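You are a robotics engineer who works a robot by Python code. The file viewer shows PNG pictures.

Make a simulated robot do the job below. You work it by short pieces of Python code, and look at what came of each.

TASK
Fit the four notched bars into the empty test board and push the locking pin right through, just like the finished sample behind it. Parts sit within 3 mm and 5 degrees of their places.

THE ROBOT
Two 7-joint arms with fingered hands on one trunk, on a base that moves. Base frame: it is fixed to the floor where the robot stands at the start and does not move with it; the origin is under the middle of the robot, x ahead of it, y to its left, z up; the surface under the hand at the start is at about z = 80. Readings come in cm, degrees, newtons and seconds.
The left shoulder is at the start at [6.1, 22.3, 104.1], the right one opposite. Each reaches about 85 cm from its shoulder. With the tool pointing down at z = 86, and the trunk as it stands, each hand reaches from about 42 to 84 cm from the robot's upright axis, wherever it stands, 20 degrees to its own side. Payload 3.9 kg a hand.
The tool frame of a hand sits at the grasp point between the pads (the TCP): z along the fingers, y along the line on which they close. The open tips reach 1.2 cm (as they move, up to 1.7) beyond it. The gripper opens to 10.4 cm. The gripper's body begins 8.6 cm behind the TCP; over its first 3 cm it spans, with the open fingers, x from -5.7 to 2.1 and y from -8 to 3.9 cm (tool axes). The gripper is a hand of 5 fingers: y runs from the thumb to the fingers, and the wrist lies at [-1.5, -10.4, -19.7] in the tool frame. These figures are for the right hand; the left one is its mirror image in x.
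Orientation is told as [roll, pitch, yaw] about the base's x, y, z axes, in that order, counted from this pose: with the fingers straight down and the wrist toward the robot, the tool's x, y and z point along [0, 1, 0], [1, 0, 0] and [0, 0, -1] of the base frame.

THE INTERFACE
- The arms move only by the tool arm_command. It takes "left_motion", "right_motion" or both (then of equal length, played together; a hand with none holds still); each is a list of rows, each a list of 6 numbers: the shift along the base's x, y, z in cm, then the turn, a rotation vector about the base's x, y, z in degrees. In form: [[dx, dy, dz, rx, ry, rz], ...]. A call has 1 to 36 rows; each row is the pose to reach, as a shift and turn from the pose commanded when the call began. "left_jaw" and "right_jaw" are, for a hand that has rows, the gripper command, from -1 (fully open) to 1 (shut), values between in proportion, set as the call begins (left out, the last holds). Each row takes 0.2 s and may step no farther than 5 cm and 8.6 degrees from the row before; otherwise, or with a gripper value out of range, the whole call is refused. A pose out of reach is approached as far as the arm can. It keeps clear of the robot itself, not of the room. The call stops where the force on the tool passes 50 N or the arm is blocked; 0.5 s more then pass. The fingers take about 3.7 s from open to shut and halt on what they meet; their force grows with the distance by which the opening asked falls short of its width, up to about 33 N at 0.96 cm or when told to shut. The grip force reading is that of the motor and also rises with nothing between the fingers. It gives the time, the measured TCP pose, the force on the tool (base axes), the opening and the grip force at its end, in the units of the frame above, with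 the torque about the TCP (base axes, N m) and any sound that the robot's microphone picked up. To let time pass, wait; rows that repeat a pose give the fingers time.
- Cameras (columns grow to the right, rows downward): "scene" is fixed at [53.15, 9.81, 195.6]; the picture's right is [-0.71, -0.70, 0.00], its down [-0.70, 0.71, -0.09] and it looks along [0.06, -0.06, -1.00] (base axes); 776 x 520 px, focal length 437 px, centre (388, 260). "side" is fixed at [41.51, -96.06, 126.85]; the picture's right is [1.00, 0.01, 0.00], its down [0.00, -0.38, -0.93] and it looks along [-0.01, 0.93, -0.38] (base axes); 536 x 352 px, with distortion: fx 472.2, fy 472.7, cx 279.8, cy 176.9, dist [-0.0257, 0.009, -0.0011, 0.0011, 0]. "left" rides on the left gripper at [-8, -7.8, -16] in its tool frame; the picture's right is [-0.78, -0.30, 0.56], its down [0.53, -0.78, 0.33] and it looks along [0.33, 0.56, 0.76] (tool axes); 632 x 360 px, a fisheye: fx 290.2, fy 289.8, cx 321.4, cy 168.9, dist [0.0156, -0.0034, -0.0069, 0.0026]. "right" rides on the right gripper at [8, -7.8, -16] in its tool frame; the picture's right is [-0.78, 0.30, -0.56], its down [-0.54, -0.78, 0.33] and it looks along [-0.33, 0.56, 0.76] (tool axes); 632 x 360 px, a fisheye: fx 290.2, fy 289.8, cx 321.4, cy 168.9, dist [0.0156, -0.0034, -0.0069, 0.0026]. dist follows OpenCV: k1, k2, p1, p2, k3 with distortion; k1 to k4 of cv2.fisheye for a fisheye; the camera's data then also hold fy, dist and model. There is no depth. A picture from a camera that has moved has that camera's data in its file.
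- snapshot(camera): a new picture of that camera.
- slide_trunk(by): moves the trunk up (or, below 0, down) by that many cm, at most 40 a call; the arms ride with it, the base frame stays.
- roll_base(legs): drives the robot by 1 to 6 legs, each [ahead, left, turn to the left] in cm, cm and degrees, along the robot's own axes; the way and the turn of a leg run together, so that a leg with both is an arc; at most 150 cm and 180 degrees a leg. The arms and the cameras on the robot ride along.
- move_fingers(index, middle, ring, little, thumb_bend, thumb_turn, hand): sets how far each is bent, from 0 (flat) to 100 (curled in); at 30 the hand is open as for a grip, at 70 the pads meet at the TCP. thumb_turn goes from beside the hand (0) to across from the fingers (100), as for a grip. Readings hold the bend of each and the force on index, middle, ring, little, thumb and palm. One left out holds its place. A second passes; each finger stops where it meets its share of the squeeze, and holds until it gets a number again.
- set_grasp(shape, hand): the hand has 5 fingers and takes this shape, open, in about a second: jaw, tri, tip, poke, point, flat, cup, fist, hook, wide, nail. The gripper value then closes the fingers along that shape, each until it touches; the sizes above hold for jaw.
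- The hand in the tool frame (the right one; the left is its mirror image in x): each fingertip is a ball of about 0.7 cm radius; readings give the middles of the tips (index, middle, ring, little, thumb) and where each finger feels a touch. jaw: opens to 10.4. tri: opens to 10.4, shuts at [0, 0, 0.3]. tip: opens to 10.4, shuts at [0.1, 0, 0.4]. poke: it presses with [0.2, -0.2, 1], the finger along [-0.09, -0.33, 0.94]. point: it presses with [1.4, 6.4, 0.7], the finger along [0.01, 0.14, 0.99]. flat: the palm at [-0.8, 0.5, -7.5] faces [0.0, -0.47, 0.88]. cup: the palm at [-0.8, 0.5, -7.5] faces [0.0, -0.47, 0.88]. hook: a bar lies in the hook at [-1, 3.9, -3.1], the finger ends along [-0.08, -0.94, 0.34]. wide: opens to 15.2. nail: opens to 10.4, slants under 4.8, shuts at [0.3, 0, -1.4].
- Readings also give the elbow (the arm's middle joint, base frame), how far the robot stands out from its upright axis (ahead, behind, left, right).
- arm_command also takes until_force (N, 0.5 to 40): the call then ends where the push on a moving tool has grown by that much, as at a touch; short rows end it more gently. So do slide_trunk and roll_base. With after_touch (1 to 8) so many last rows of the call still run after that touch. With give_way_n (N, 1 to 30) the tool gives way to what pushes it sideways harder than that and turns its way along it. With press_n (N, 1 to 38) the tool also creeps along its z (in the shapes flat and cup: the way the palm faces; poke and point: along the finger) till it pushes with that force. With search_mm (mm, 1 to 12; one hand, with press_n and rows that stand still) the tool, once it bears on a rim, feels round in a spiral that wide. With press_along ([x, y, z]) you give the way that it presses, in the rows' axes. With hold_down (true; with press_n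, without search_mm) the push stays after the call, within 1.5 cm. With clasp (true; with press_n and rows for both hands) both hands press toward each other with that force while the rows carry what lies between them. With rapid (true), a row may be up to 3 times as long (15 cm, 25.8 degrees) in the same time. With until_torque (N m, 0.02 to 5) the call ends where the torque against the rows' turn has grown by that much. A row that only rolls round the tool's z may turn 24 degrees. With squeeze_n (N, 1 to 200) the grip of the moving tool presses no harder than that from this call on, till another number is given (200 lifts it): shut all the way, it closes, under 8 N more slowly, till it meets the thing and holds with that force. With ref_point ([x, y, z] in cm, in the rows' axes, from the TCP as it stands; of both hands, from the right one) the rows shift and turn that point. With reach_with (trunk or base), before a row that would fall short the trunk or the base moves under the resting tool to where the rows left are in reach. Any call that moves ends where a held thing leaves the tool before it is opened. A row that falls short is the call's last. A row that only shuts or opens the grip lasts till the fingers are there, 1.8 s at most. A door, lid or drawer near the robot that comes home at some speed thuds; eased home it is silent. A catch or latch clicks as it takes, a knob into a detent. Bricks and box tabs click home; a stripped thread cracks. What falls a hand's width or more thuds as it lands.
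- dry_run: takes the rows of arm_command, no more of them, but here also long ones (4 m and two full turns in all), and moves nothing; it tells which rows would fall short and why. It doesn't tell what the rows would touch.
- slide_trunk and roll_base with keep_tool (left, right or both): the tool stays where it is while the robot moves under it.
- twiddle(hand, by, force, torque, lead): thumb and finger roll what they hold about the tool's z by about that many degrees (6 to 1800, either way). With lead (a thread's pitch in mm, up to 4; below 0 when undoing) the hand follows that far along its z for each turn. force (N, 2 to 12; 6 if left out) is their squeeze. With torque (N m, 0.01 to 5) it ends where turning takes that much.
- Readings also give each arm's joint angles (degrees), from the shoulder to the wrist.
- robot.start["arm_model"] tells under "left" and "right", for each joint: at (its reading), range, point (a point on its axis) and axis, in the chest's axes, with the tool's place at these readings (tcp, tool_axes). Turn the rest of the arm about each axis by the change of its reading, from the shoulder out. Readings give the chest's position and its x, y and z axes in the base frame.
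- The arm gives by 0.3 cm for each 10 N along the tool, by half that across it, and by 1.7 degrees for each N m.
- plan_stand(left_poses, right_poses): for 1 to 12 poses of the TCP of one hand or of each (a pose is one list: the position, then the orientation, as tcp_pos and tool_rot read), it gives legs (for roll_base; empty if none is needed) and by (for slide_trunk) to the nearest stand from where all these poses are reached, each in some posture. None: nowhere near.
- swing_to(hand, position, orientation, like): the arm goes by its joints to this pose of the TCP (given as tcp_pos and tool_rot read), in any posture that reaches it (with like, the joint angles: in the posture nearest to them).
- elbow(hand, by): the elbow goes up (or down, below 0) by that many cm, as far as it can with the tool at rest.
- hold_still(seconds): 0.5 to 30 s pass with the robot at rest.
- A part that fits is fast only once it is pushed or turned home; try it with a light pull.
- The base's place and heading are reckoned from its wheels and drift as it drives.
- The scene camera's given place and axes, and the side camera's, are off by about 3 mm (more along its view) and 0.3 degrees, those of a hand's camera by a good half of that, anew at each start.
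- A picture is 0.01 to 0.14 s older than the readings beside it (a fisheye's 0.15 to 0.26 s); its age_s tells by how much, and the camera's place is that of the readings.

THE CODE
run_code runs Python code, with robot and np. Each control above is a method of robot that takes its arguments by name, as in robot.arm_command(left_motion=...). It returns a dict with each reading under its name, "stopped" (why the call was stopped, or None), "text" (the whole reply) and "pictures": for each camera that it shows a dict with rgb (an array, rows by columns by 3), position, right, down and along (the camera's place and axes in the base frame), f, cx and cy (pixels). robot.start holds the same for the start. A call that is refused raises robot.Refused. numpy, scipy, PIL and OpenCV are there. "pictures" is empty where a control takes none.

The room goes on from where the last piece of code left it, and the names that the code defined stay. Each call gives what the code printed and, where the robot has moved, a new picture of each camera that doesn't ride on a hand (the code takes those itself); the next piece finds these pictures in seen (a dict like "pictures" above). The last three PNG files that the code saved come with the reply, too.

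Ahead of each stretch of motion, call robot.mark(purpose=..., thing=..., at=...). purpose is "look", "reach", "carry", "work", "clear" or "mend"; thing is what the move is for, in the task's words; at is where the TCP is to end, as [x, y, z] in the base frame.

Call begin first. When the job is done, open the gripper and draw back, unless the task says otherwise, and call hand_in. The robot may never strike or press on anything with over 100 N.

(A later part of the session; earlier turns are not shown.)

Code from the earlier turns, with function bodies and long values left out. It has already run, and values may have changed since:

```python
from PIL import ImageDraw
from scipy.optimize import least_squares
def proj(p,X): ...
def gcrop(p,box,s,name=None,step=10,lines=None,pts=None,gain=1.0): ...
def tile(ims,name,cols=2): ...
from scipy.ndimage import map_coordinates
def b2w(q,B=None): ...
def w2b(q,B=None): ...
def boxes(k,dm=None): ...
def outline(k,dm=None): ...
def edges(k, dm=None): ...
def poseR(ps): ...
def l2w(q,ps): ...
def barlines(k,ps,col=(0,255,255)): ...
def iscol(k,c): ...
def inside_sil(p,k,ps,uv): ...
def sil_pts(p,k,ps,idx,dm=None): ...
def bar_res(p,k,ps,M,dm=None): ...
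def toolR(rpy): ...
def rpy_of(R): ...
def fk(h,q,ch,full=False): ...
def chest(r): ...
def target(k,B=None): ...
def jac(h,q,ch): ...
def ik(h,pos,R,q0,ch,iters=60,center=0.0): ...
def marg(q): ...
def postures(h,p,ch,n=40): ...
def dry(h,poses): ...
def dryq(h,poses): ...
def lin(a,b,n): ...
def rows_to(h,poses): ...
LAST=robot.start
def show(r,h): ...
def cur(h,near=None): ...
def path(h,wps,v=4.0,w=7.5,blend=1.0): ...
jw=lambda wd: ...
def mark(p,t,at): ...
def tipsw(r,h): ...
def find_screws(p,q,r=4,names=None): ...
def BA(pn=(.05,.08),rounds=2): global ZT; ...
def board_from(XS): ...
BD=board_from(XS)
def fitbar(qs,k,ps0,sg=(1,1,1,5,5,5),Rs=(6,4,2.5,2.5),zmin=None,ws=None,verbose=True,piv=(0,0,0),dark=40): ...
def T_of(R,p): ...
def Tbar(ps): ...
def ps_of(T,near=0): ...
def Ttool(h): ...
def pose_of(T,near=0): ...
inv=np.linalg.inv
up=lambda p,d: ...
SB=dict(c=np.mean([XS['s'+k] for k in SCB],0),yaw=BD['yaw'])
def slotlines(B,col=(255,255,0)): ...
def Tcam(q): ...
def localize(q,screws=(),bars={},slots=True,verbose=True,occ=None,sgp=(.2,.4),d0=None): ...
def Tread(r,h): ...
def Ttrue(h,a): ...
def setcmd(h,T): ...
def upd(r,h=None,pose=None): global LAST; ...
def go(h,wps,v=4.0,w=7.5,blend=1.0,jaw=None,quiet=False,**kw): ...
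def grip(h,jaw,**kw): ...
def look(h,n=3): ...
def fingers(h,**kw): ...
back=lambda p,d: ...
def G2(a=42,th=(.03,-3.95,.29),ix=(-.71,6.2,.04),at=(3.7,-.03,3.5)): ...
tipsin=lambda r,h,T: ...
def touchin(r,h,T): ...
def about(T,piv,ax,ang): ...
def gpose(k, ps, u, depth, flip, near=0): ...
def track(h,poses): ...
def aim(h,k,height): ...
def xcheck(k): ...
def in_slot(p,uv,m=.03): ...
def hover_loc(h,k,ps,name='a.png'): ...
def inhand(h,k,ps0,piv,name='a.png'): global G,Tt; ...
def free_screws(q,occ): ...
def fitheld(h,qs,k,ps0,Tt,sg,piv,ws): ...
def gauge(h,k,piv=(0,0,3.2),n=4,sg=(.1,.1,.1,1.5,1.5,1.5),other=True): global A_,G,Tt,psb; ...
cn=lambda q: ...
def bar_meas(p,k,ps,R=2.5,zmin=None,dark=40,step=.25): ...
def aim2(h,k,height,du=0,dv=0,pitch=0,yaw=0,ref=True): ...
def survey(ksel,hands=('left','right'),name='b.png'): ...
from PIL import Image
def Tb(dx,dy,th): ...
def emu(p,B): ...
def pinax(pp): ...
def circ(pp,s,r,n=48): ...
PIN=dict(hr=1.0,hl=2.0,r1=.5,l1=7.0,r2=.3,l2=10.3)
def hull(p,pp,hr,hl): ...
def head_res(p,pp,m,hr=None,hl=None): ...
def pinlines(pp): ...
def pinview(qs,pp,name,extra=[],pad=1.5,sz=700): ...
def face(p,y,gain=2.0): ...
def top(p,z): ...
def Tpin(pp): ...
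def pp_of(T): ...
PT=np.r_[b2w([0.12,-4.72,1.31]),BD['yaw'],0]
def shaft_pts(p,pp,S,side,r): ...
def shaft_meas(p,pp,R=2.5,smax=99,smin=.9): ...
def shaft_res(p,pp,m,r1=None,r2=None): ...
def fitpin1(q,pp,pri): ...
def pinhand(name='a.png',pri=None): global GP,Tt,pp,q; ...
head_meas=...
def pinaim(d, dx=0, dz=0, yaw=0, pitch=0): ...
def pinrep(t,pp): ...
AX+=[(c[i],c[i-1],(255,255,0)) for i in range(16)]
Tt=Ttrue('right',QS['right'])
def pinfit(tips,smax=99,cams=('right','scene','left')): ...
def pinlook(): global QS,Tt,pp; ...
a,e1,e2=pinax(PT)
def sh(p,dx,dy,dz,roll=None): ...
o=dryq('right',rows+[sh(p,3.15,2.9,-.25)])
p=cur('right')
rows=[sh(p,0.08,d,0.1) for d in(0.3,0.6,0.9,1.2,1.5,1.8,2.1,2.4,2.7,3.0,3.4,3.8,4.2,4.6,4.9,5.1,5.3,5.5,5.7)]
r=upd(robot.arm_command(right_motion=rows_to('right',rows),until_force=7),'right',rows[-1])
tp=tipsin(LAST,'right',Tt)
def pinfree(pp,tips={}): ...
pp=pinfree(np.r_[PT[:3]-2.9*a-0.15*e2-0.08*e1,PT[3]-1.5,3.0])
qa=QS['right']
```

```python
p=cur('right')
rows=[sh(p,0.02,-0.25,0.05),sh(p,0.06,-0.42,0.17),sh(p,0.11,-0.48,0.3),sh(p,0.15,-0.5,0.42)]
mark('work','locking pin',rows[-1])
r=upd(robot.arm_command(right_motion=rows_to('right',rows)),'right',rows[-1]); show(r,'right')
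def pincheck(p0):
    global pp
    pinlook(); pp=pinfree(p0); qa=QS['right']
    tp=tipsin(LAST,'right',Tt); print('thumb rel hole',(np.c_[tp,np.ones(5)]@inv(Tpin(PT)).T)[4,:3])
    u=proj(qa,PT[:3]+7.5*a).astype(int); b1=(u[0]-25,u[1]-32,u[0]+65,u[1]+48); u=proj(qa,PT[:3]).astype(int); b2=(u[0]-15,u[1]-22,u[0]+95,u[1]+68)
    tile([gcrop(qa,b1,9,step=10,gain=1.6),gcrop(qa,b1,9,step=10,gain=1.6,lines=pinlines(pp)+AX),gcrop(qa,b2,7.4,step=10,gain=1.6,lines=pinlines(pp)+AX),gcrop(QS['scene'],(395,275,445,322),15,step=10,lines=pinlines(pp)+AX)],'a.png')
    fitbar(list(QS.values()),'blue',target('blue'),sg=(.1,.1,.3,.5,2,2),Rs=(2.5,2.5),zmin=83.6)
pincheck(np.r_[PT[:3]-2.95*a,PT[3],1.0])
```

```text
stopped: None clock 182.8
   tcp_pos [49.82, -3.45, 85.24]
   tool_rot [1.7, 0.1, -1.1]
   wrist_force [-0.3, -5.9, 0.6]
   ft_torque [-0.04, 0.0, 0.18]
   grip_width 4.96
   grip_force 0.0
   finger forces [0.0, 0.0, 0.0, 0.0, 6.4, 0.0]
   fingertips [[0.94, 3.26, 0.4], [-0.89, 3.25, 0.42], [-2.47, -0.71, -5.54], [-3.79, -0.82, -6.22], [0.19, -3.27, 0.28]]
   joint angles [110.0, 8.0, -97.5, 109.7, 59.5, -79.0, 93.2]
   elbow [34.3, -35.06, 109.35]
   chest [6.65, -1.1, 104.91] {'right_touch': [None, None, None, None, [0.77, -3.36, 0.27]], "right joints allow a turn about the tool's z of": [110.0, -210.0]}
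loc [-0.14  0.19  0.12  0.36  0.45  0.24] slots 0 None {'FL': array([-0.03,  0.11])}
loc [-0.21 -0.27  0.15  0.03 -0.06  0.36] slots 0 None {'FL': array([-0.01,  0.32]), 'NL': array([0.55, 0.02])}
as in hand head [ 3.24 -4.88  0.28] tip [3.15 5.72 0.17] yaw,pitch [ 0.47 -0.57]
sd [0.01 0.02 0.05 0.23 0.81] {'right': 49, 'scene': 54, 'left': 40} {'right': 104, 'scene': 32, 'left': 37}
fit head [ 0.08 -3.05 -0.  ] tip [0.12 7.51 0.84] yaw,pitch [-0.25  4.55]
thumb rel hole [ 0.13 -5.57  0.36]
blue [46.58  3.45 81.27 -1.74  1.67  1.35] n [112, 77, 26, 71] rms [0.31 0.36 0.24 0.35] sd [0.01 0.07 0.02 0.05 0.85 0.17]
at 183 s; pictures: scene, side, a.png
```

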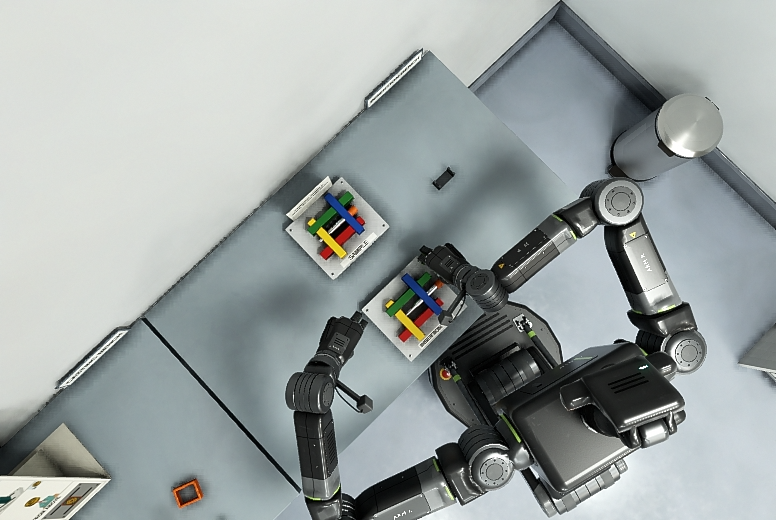

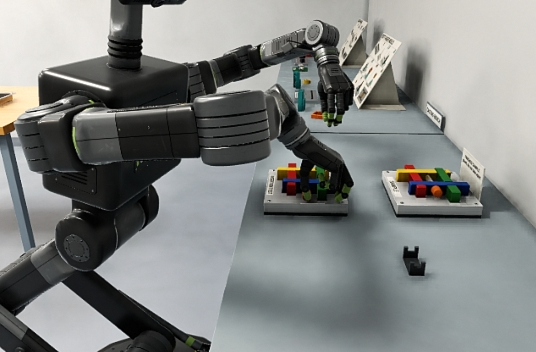

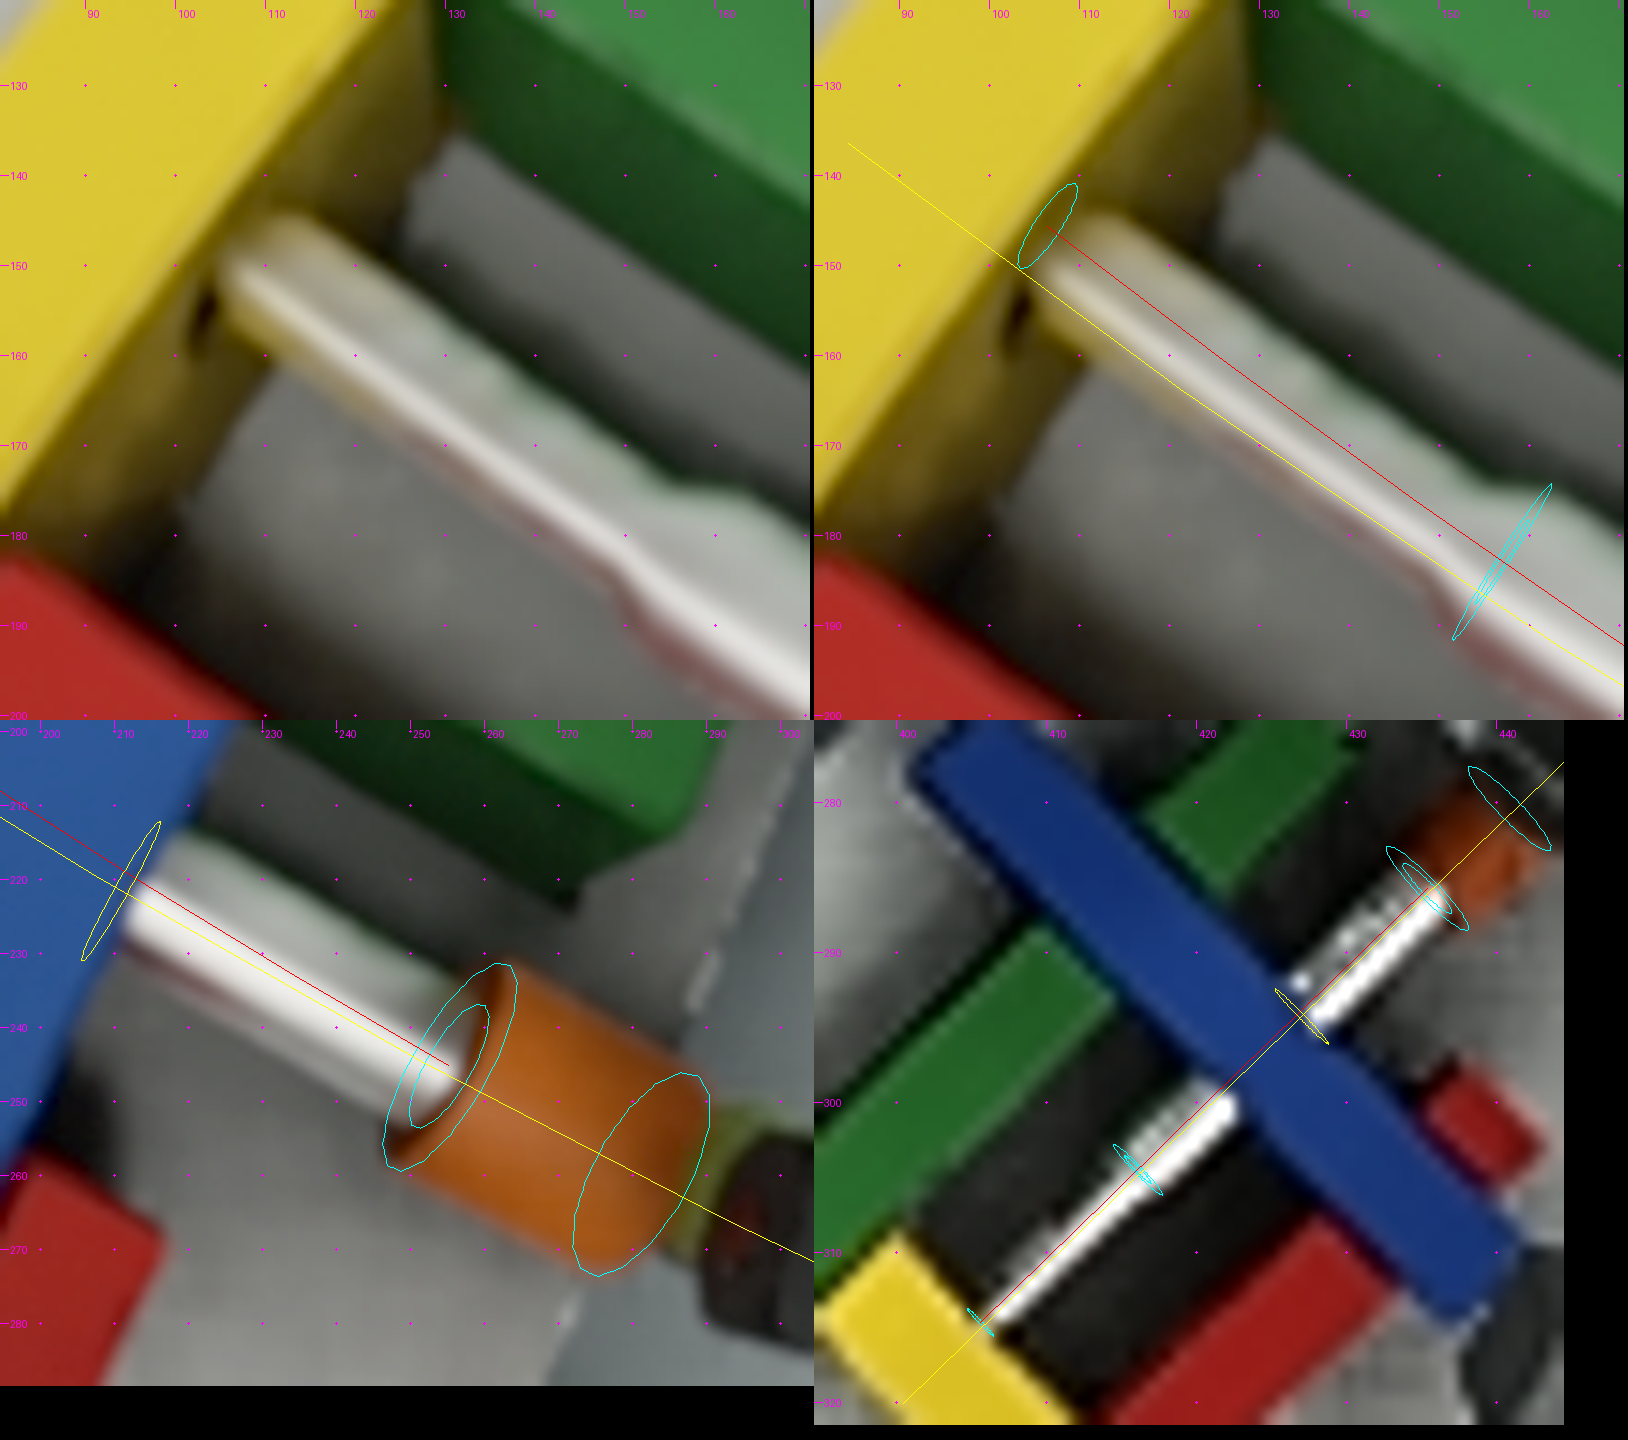

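```python
p=cur('right')
rows=[sh(p,0,-0.15,0.02),sh(p,0,-0.3,0.04)]
mark('work','locking pin',rows[-1])
r=upd(robot.arm_command(right_motion=rows_to('right',rows)),'right',rows[-1]); show(r,'right')
pincheck(np.r_[PT[:3]-2.95*a,PT[3],1.0])
```

```text
stopped: None clock 183.9
   tcp_pos [49.68, -3.57, 85.3]
   tool_rot [2.0, -0.2, -0.9]
   wrist_force [1.0, -1.4, -0.4]
   ft_torque [-0.03, -0.04, 0.12]
   grip_width 4.95
   grip_force 0.1
   finger forces [0.0, 0.0, 0.0, 0.0, 2.5, 0.0]
   fingertips [[0.94, 3.26, 0.4], [-0.89, 3.25, 0.42], [-2.47, -0.71, -5.54], [-3.79, -0.82, -6.22], [0.19, -3.27, 0.28]]
   joint angles [109.9, 8.6, -97.5, 110.3, 59.0, -78.7, 93.3]
   elbow [34.1, -35.31, 109.7]
   chest [6.52, -0.9, 104.85] {'right_touch': [None, None, None, None, [0.94, -3.33, 0.2]], "right joints allow a turn about the tool's z of": [110.0, -220.0]}
loc [-0.18  0.17 -0.05  0.17  0.3   0.17] slots 0 None {'FL': array([0.07, 0.09])}
loc [-0.22 -0.22  0.18  0.06 -0.01  0.25] slots 0 None {'FL': array([-0.02,  0.17]), 'NL': array([ 0.5 , -0.07])}
as in hand head [ 3.24 -4.98  0.37] tip [3.13 5.62 0.3 ] yaw,pitch [ 0.62 -0.36]
sd [0.01 0.02 0.04 0.23 0.8 ] {'right': 49, 'scene': 52, 'left': 38} {'right': 103, 'scene': 32, 'left': 37}
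fit head [ 0.06 -3.07  0.01] tip [0.13 7.5  0.81] yaw,pitch [-0.41  4.36]
thumb rel hole [ 0.14 -5.68  0.44]
blue [46.59  3.46 81.26 -1.77  1.82  1.13] n [112, 77, 32, 71] rms [0.31 0.37 0.2  0.29] sd [0.01 0.06 0.01 0.05 0.8  0.16]
at 184 s; pictures: scene, side, a.png
```

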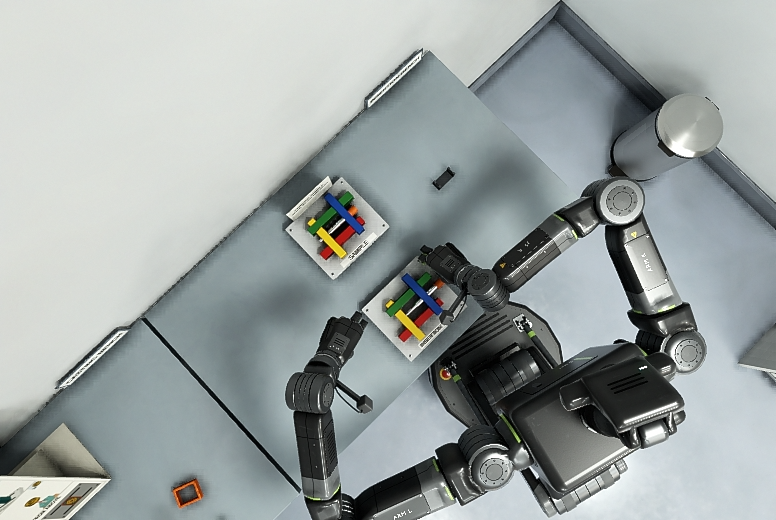

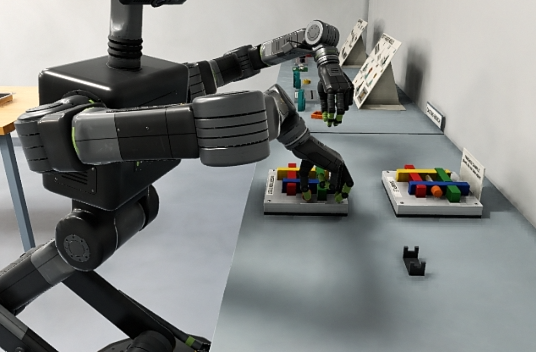

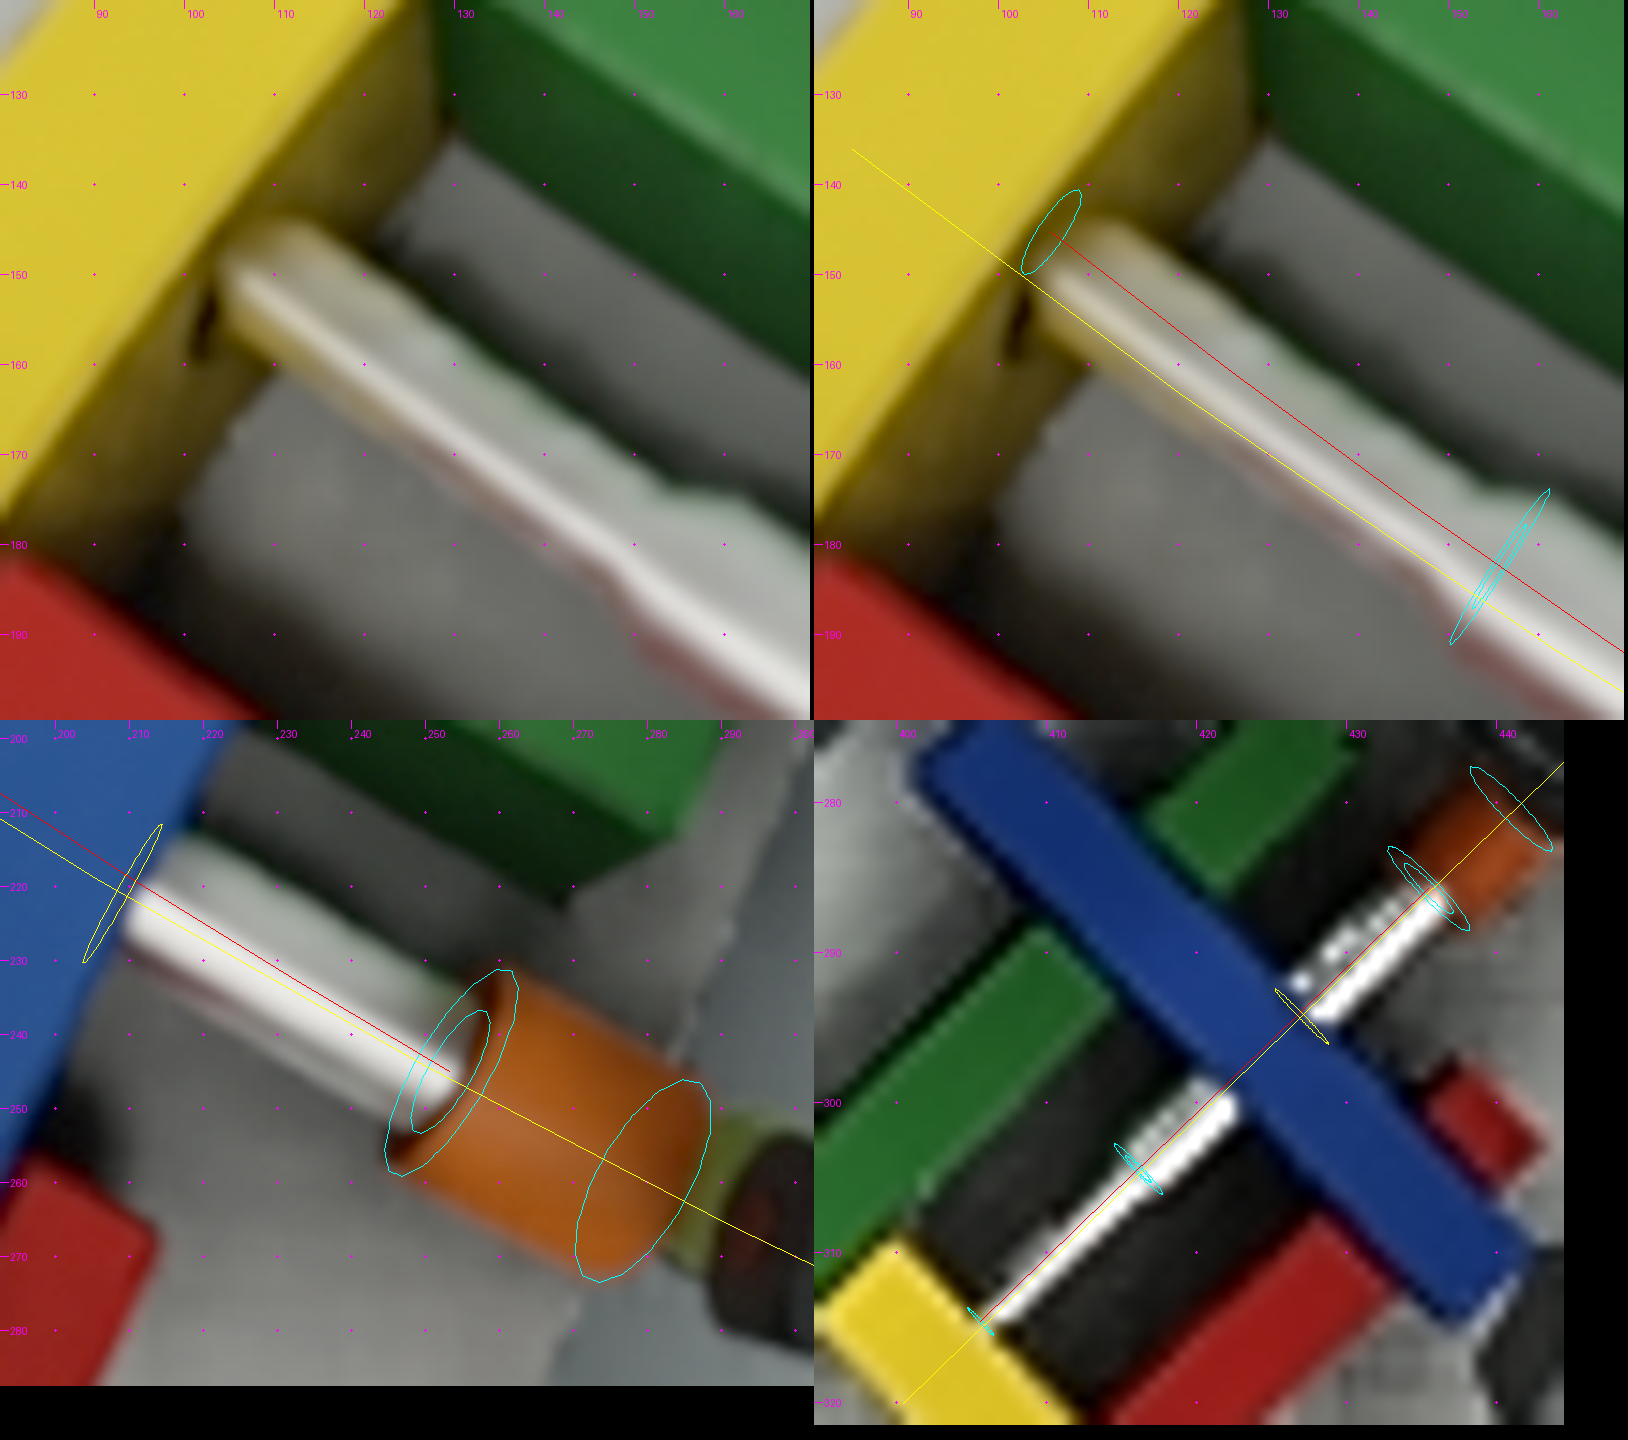

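```python
p=cur('right')
rows=[sh(p,0,-0.06,0.02),sh(p,0,-0.12,0.04)]
mark('work','locking pin',rows[-1])
r=upd(robot.arm_command(right_motion=rows_to('right',rows)),'right',rows[-1]); show(r,'right')
pincheck(np.r_[PT[:3]-2.95*a,PT[3],1.0])
```

```text
stopped: None clock 184.7
   tcp_pos [49.68, -3.48, 85.25]
   tool_rot [2.2, -0.2, -1.1]
   wrist_force [0.4, -0.1, -0.9]
   ft_torque [-0.02, -0.03, -0.01]
   grip_width 4.99
   grip_force 0.1
   finger forces [0.0, 0.0, 0.0, 0.1, 0.0, 0.1]
   fingertips [[0.94, 3.26, 0.4], [-0.89, 3.25, 0.42], [-2.47, -0.71, -5.54], [-3.79, -0.82, -6.22], [0.06, -3.38, 0.28]]
   joint angles [109.9, 8.6, -97.5, 110.2, 59.1, -78.7, 93.4]
   elbow [34.1, -35.31, 109.7]
   chest [6.52, -0.85, 104.85] {"right joints allow a turn about the tool's z of": [110.0, -220.0]}
loc [ 0.09  0.04 -0.06  0.19  0.31  0.1 ] slots 0 None {'FL': array([-0.  ,  0.31])}
loc [-0.24 -0.06  0.1   0.31 -0.04  0.11] slots 0 None {'FL': array([-0.11,  0.16]), 'NL': array([ 0.42, -0.05])}
as in hand head [ 3.25 -4.91  0.45] tip [3.15 5.69 0.41] yaw,pitch [ 0.52 -0.25]
sd [0.01 0.02 0.03 0.16 0.56] {'right': 53, 'scene': 54, 'left': 36} {'right': 109, 'scene': 32, 'left': 38}
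fit head [ 0.08 -2.91 -0.14] tip [-0.02  7.68  0.28] yaw,pitch [0.52 2.28]
thumb rel hole [ 0.04 -5.73  0.53]
blue [46.6   3.36 81.16 -1.66  0.49  0.28] n [112, 77, 33, 71] rms [0.26 0.37 0.23 0.35] sd [0.01 0.05 0.01 0.05 0.71 0.17]
at 185 s; pictures: scene, side, a.png
```

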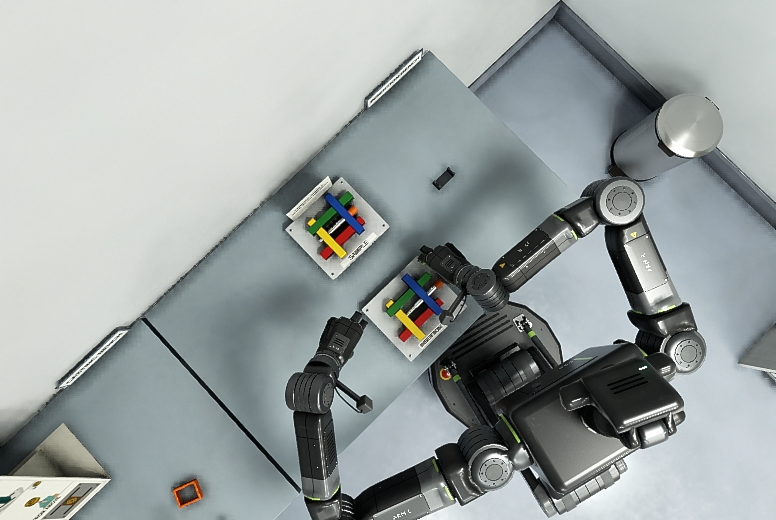

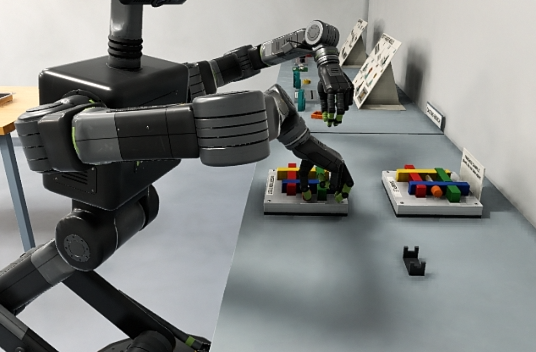

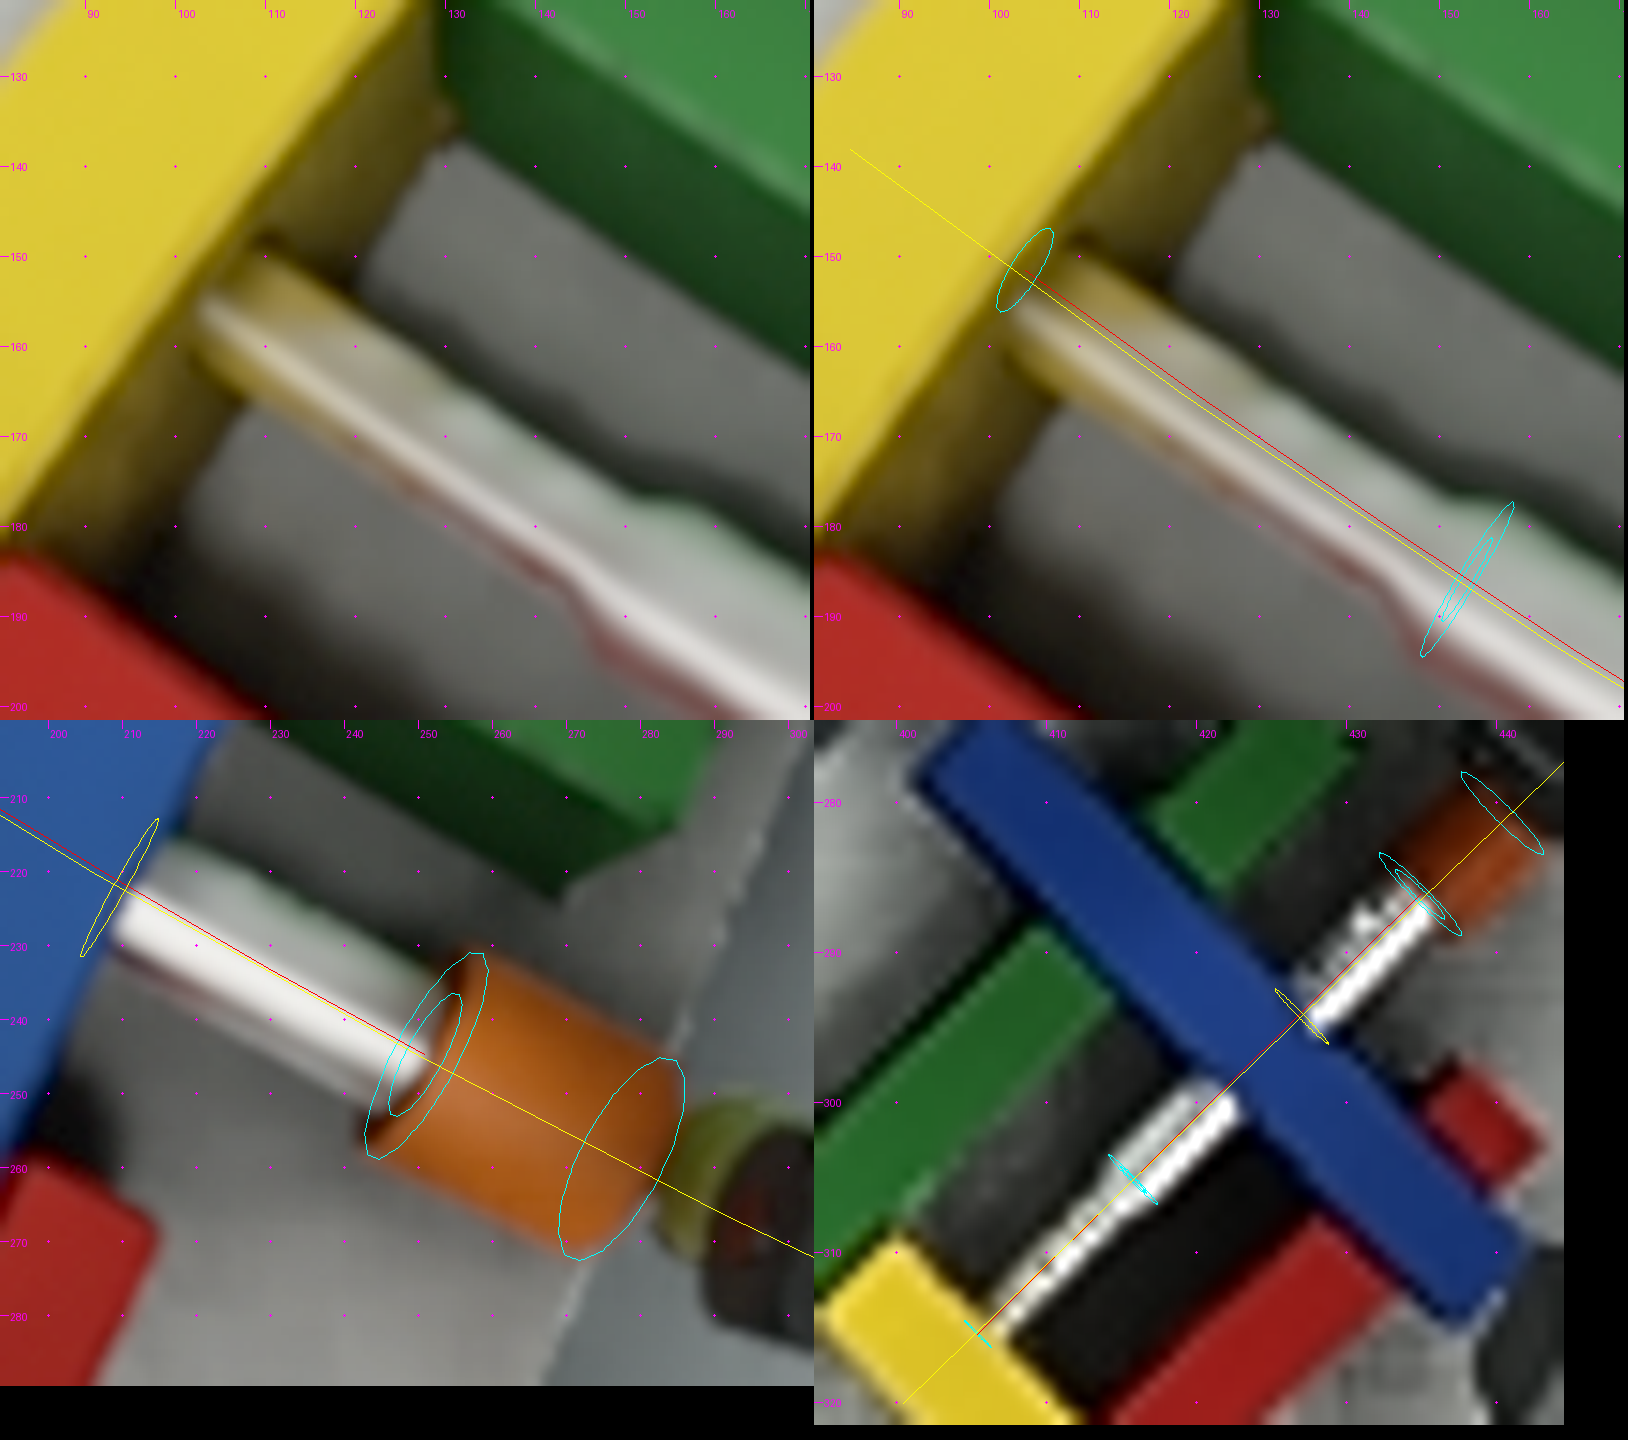

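```python
p=cur('right')
rows=[sh(p,0,d,z) for d,z in((0.25,0),(0.55,0),(0.85,-.03),(1.2,-.08),(1.6,-.13),(2.0,-.18),(2.4,-.2),(2.7,-.2),(2.95,-.2),(3.15,-.2),(3.35,-.2),(3.55,-.2),(3.7,-.2))]
mark('work','locking pin',sh(p,0,3.1,-.2))
r=upd(robot.arm_command(right_motion=rows_to('right',rows),until_force=7),'right',rows[-1]); show(r,'right'); print([l for l in r['text'].split('\n') if 'sound' in l])
pinlook(); pp=PT.copy()
tp=tipsin(LAST,'right',Tt); print('tips rel hole',(np.c_[tp,np.ones(5)]@inv(Tpin(PT)).T)[:,:3])
pinview(QS.values(),pp,'a.png',[],pad=3.5,sz=850)
```

```text
stopped: None clock 187.9
   tcp_pos [49.93, -0.04, 85.07]
   tool_rot [2.0, -0.2, -1.0]
   wrist_force [0.0, -4.8, -0.2]
   ft_torque [-0.03, 0.02, 0.16]
   grip_width 5.02
   grip_force 0.1
   finger forces [0.0, 0.1, 0.0, 0.1, 4.1, 0.1]
   fingertips [[0.94, 3.26, 0.4], [-0.89, 3.25, 0.42], [-2.47, -0.71, -5.54], [-3.79, -0.82, -6.22], [-0.32, -3.29, 0.31]]
   joint angles [109.1, 2.3, -96.6, 105.8, 59.1, -80.3, 94.4]
   elbow [35.49, -32.02, 108.97]
   chest [6.51, -0.91, 104.85] {'right_touch': [None, None, None, None, [0.23, -3.45, 0.11]], "right joints allow a turn about the tool's z of": [90.0, -180.0]}
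[]
loc [-0.15  0.09 -0.02  0.1   0.1   0.24] slots 0 None {'FL': array([-0.15,  0.11])}
loc [-0.24 -0.05  0.12  0.32 -0.01  0.02] slots 0 None {'FL': array([-0.1 ,  0.07]), 'NL': array([0.47, 0.01])}
as in hand head [ 3.3  -1.47  0.32] tip [3.19 9.12 0.27] yaw,pitch [ 0.56 -0.27]
tips rel hole [[ 6.72 -1.34  0.34]
 [ 6.73 -3.17  0.26]
 [ 2.76 -5.    6.14]
 [ 2.66 -6.35  6.77]
 [ 0.18 -2.68  0.36]]
at 188 s; pictures: scene, side, a.png
```

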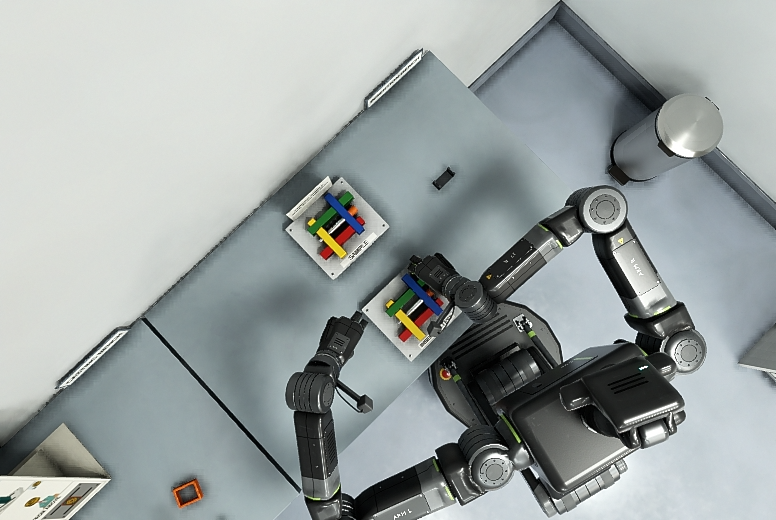

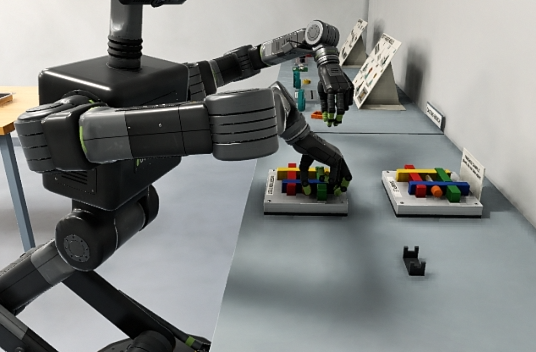

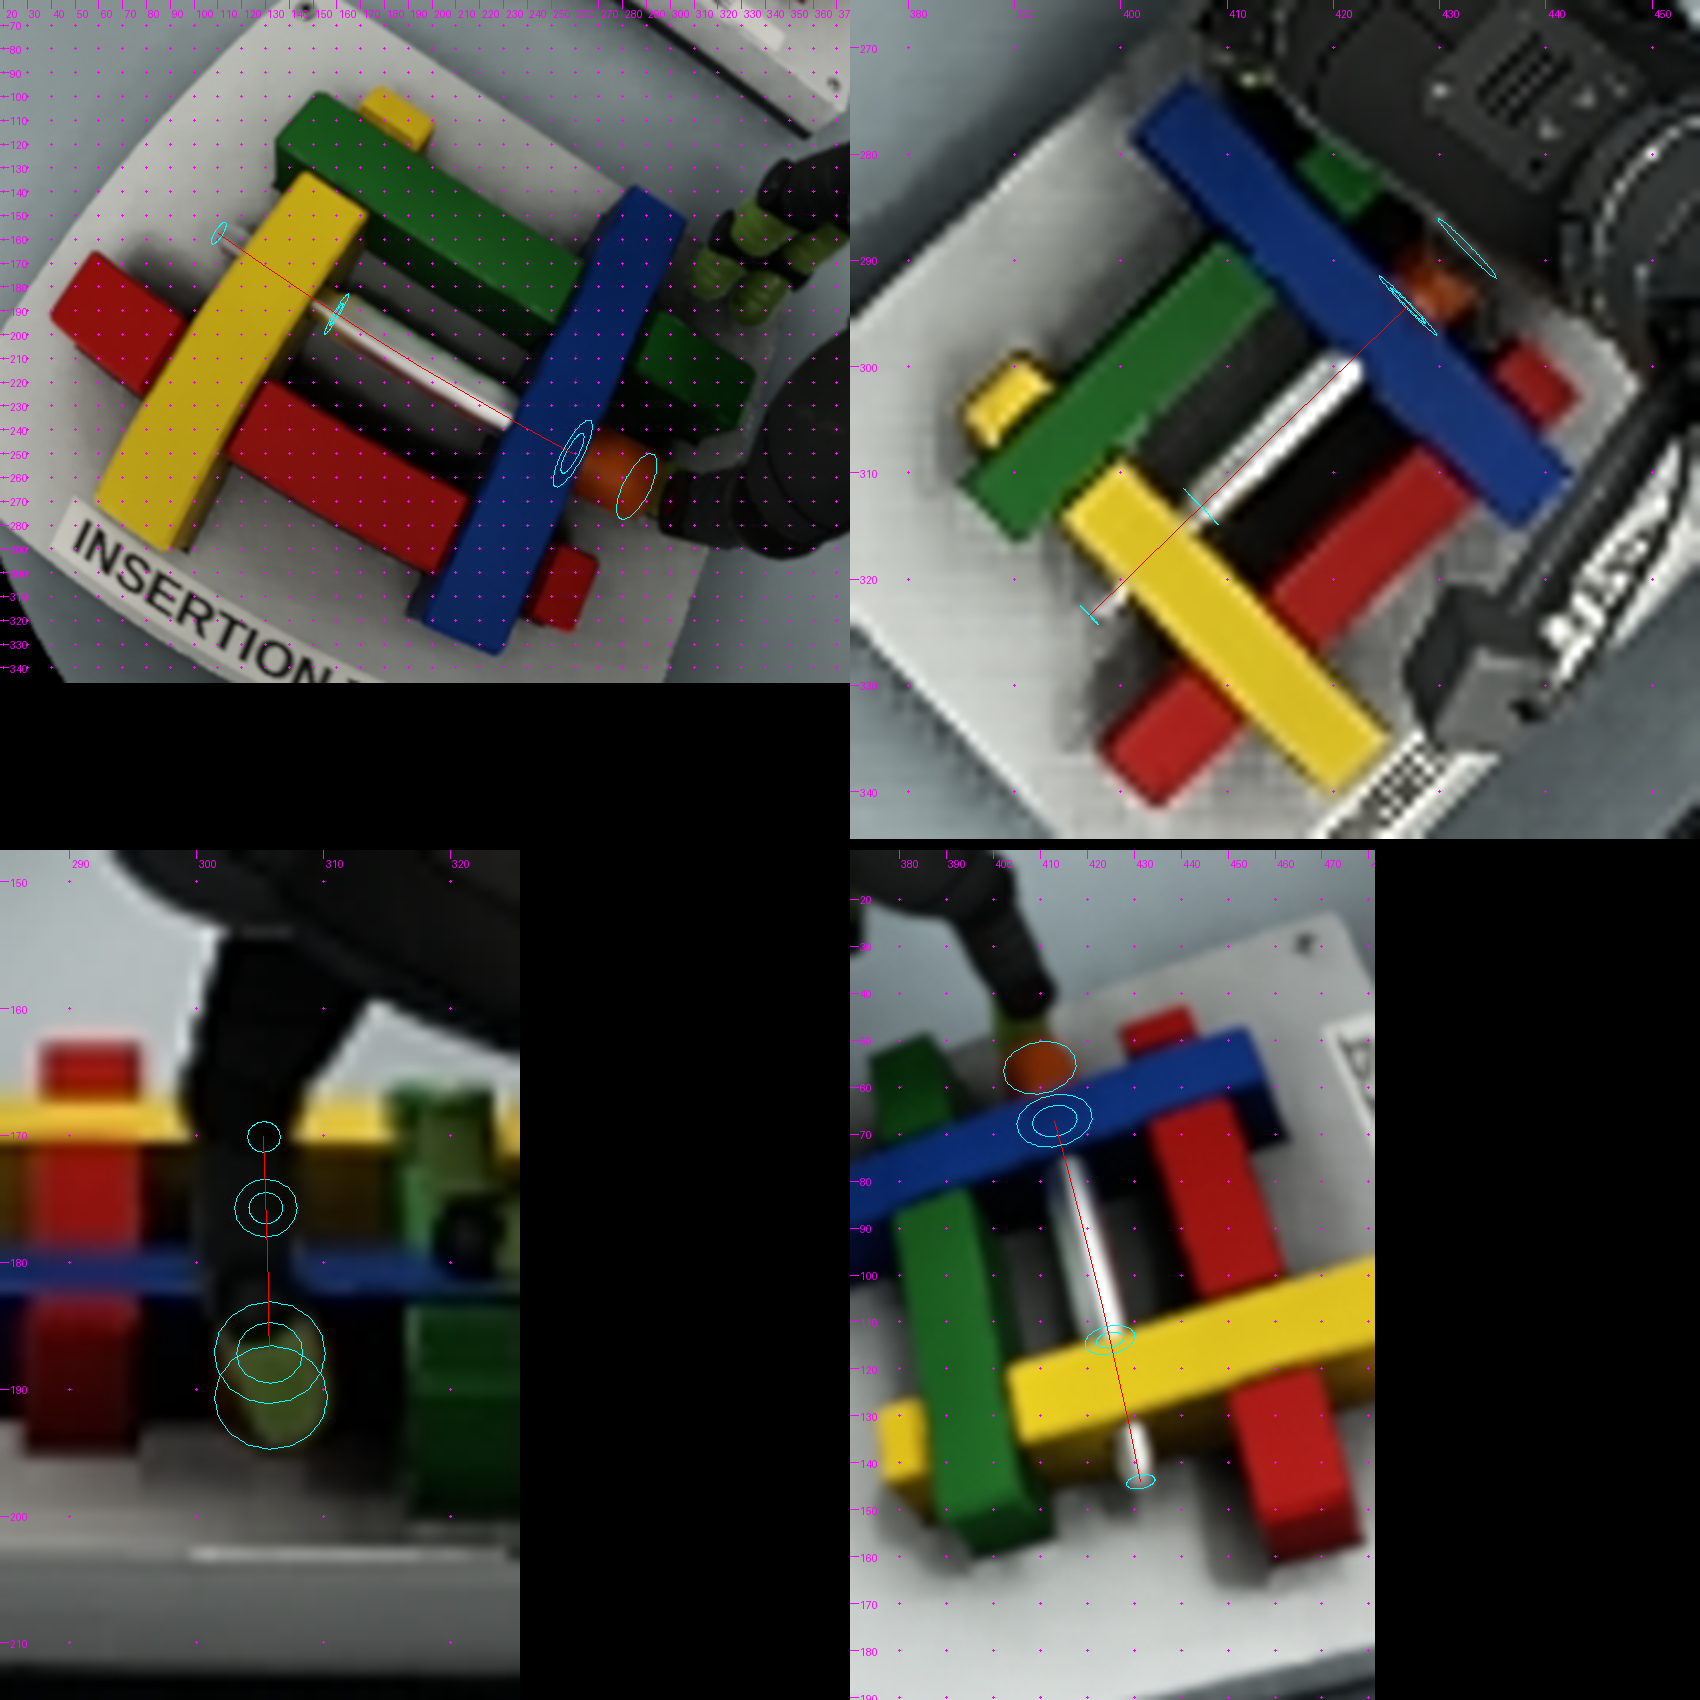

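```python
p=cur('right'); end=np.r_[52,-17,96,0,0,5]
mark('clear','locking pin',end)
r=go('right',[sh(p,0,-2.2,0.1),sh(p,0.2,-5.5,3.5),end],v=2.8,blend=.6,quiet=True); print(r['stopped'],r['right_tcp_pos'],r['right_wrist_force'],r['left_wrist_force'])
out=survey(['red','yellow','green','blue'])
pinlook()
for nm,B_,cams in(('test',BD,list(QS)),('test fixed cams',BD,['scene','side']),('sample fixed cams',SB,['scene','side'])):
    sp=np.r_[b2w([0.135,-4.725,1.3],B_),-1.8,0]
    for it in range(3):
        M={c:head_meas(QS[c],sp,2.2) for c in cams}
        sp[:3]=least_squares(lambda x:np.concatenate([head_res(QS[c],np.r_[x,sp[3:]],M[c])/.5 for c in M]),sp[:3],loss='soft_l1').x
    print(nm,'head inner face',w2b(sp[:3],B_))
def topv(p,B_,z=2.0):
    xs=np.linspace(11,-11,660); Y,X=np.meshgrid(xs,xs); uv=proj(p,b2w(np.c_[X.ravel(),Y.ravel(),np.full(X.size,z)],B_))
    im=np.stack([map_coordinates(p['rgb'][...,c].astype(float),[uv[:,1],uv[:,0]],order=3) for c in range(3)],-1).reshape(660,660,3)
    im=Image.fromarray(np.clip(im,0,255).astype(np.uint8)); d=ImageDraw.Draw(im)
    for i in range(0,660,30):
        for j in range(0,660,30): d.point([i,j],fill=(255,0,255))
    return im
tile([topv(QS['scene'],BD),topv(QS['scene'],SB)],'a.png')
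```

```text
None [52.09, -16.67, 95.98] [0.1, 0.6, 0.5] [-0.6, -0.4, 0.2]
loc [-0.14 -0.08  0.04  0.26 -0.21  0.03] slots 0 None {'FR': array([0.07, 0.13]), 'FL': array([-0.08, -0.23]), 'NL': array([0.07, 0.15]), 'NR': array([-0.11, -0.11])}
loc [-0.31  0.06  0.1  -0.21 -0.15  0.18] slots 0 None {'FR': array([-0.16,  0.22]), 'FL': array([ 0.04, -0.06]), 'NR': array([ 0.08, -0.12])}
red [43.32  7.26 81.06 88.45  0.54 -0.5 ] n [58, 80, 80, 51] rms [0.2  0.15 0.31 0.21] sd [0.03 0.03 0.03 0.06 0.46 0.33]
   ends [array([ 0.05,  0.01, -2.17]), array([ 0.05,  0.08, -2.05])]
yellow [ 46.84  10.99  81.12 178.27  -1.73   0.07] n [65, 48, 63, 25] rms [0.25 0.23 0.25 0.23] sd [0.02 0.07 0.01 0.16 1.11 0.26]
   ends [array([ 0.03, -0.12, -2.05]), array([ 0.03, -0.11, -2.07])]
green [ 50.18   6.99  81.07 -91.64   0.22   0.06] n [71, 24, 55, 50] rms [0.46 0.17 0.2  0.25] sd [0.04 0.02 0.03 0.08 0.63 0.25]
   ends [array([-0.  ,  0.04, -2.1 ]), array([-0.  ,  0.08, -2.12])]
blue [46.63  3.4  81.16 -1.89  1.14  0.17] n [59, 68, 70, 76] rms [0.18 0.26 0.39 0.31] sd [0.01 0.06 0.01 0.12 0.88 0.16]
   ends [array([-0.  ,  0.08, -2.  ]), array([-0.  ,  0.06, -2.04])]
loc [-0.38  0.19  0.12 -0.04 -0.12  0.31] slots 0 None {'FR': array([0.13, 0.07]), 'FL': array([ 0.21, -0.07]), 'NR': array([ 0.1 , -0.11])}
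loc [-0.19 -0.03  0.12  0.4  -0.12  0.07] slots 0 None {'FL': array([0.02, 0.04]), 'NL': array([0.44, 0.1 ])}
as in hand head [  5.66 -17.8   10.9 ] tip [ 4.5  -7.26 10.63] yaw,pitch [ 6.28 -1.47]
test head inner face [ 0.13 -4.79  1.32]
test fixed cams head inner face [ 0.09 -4.89  1.39]
sample fixed cams head inner face [ 0.13 -4.9   1.39]
at 190 s; pictures: scene, side, b.png, a.png
```

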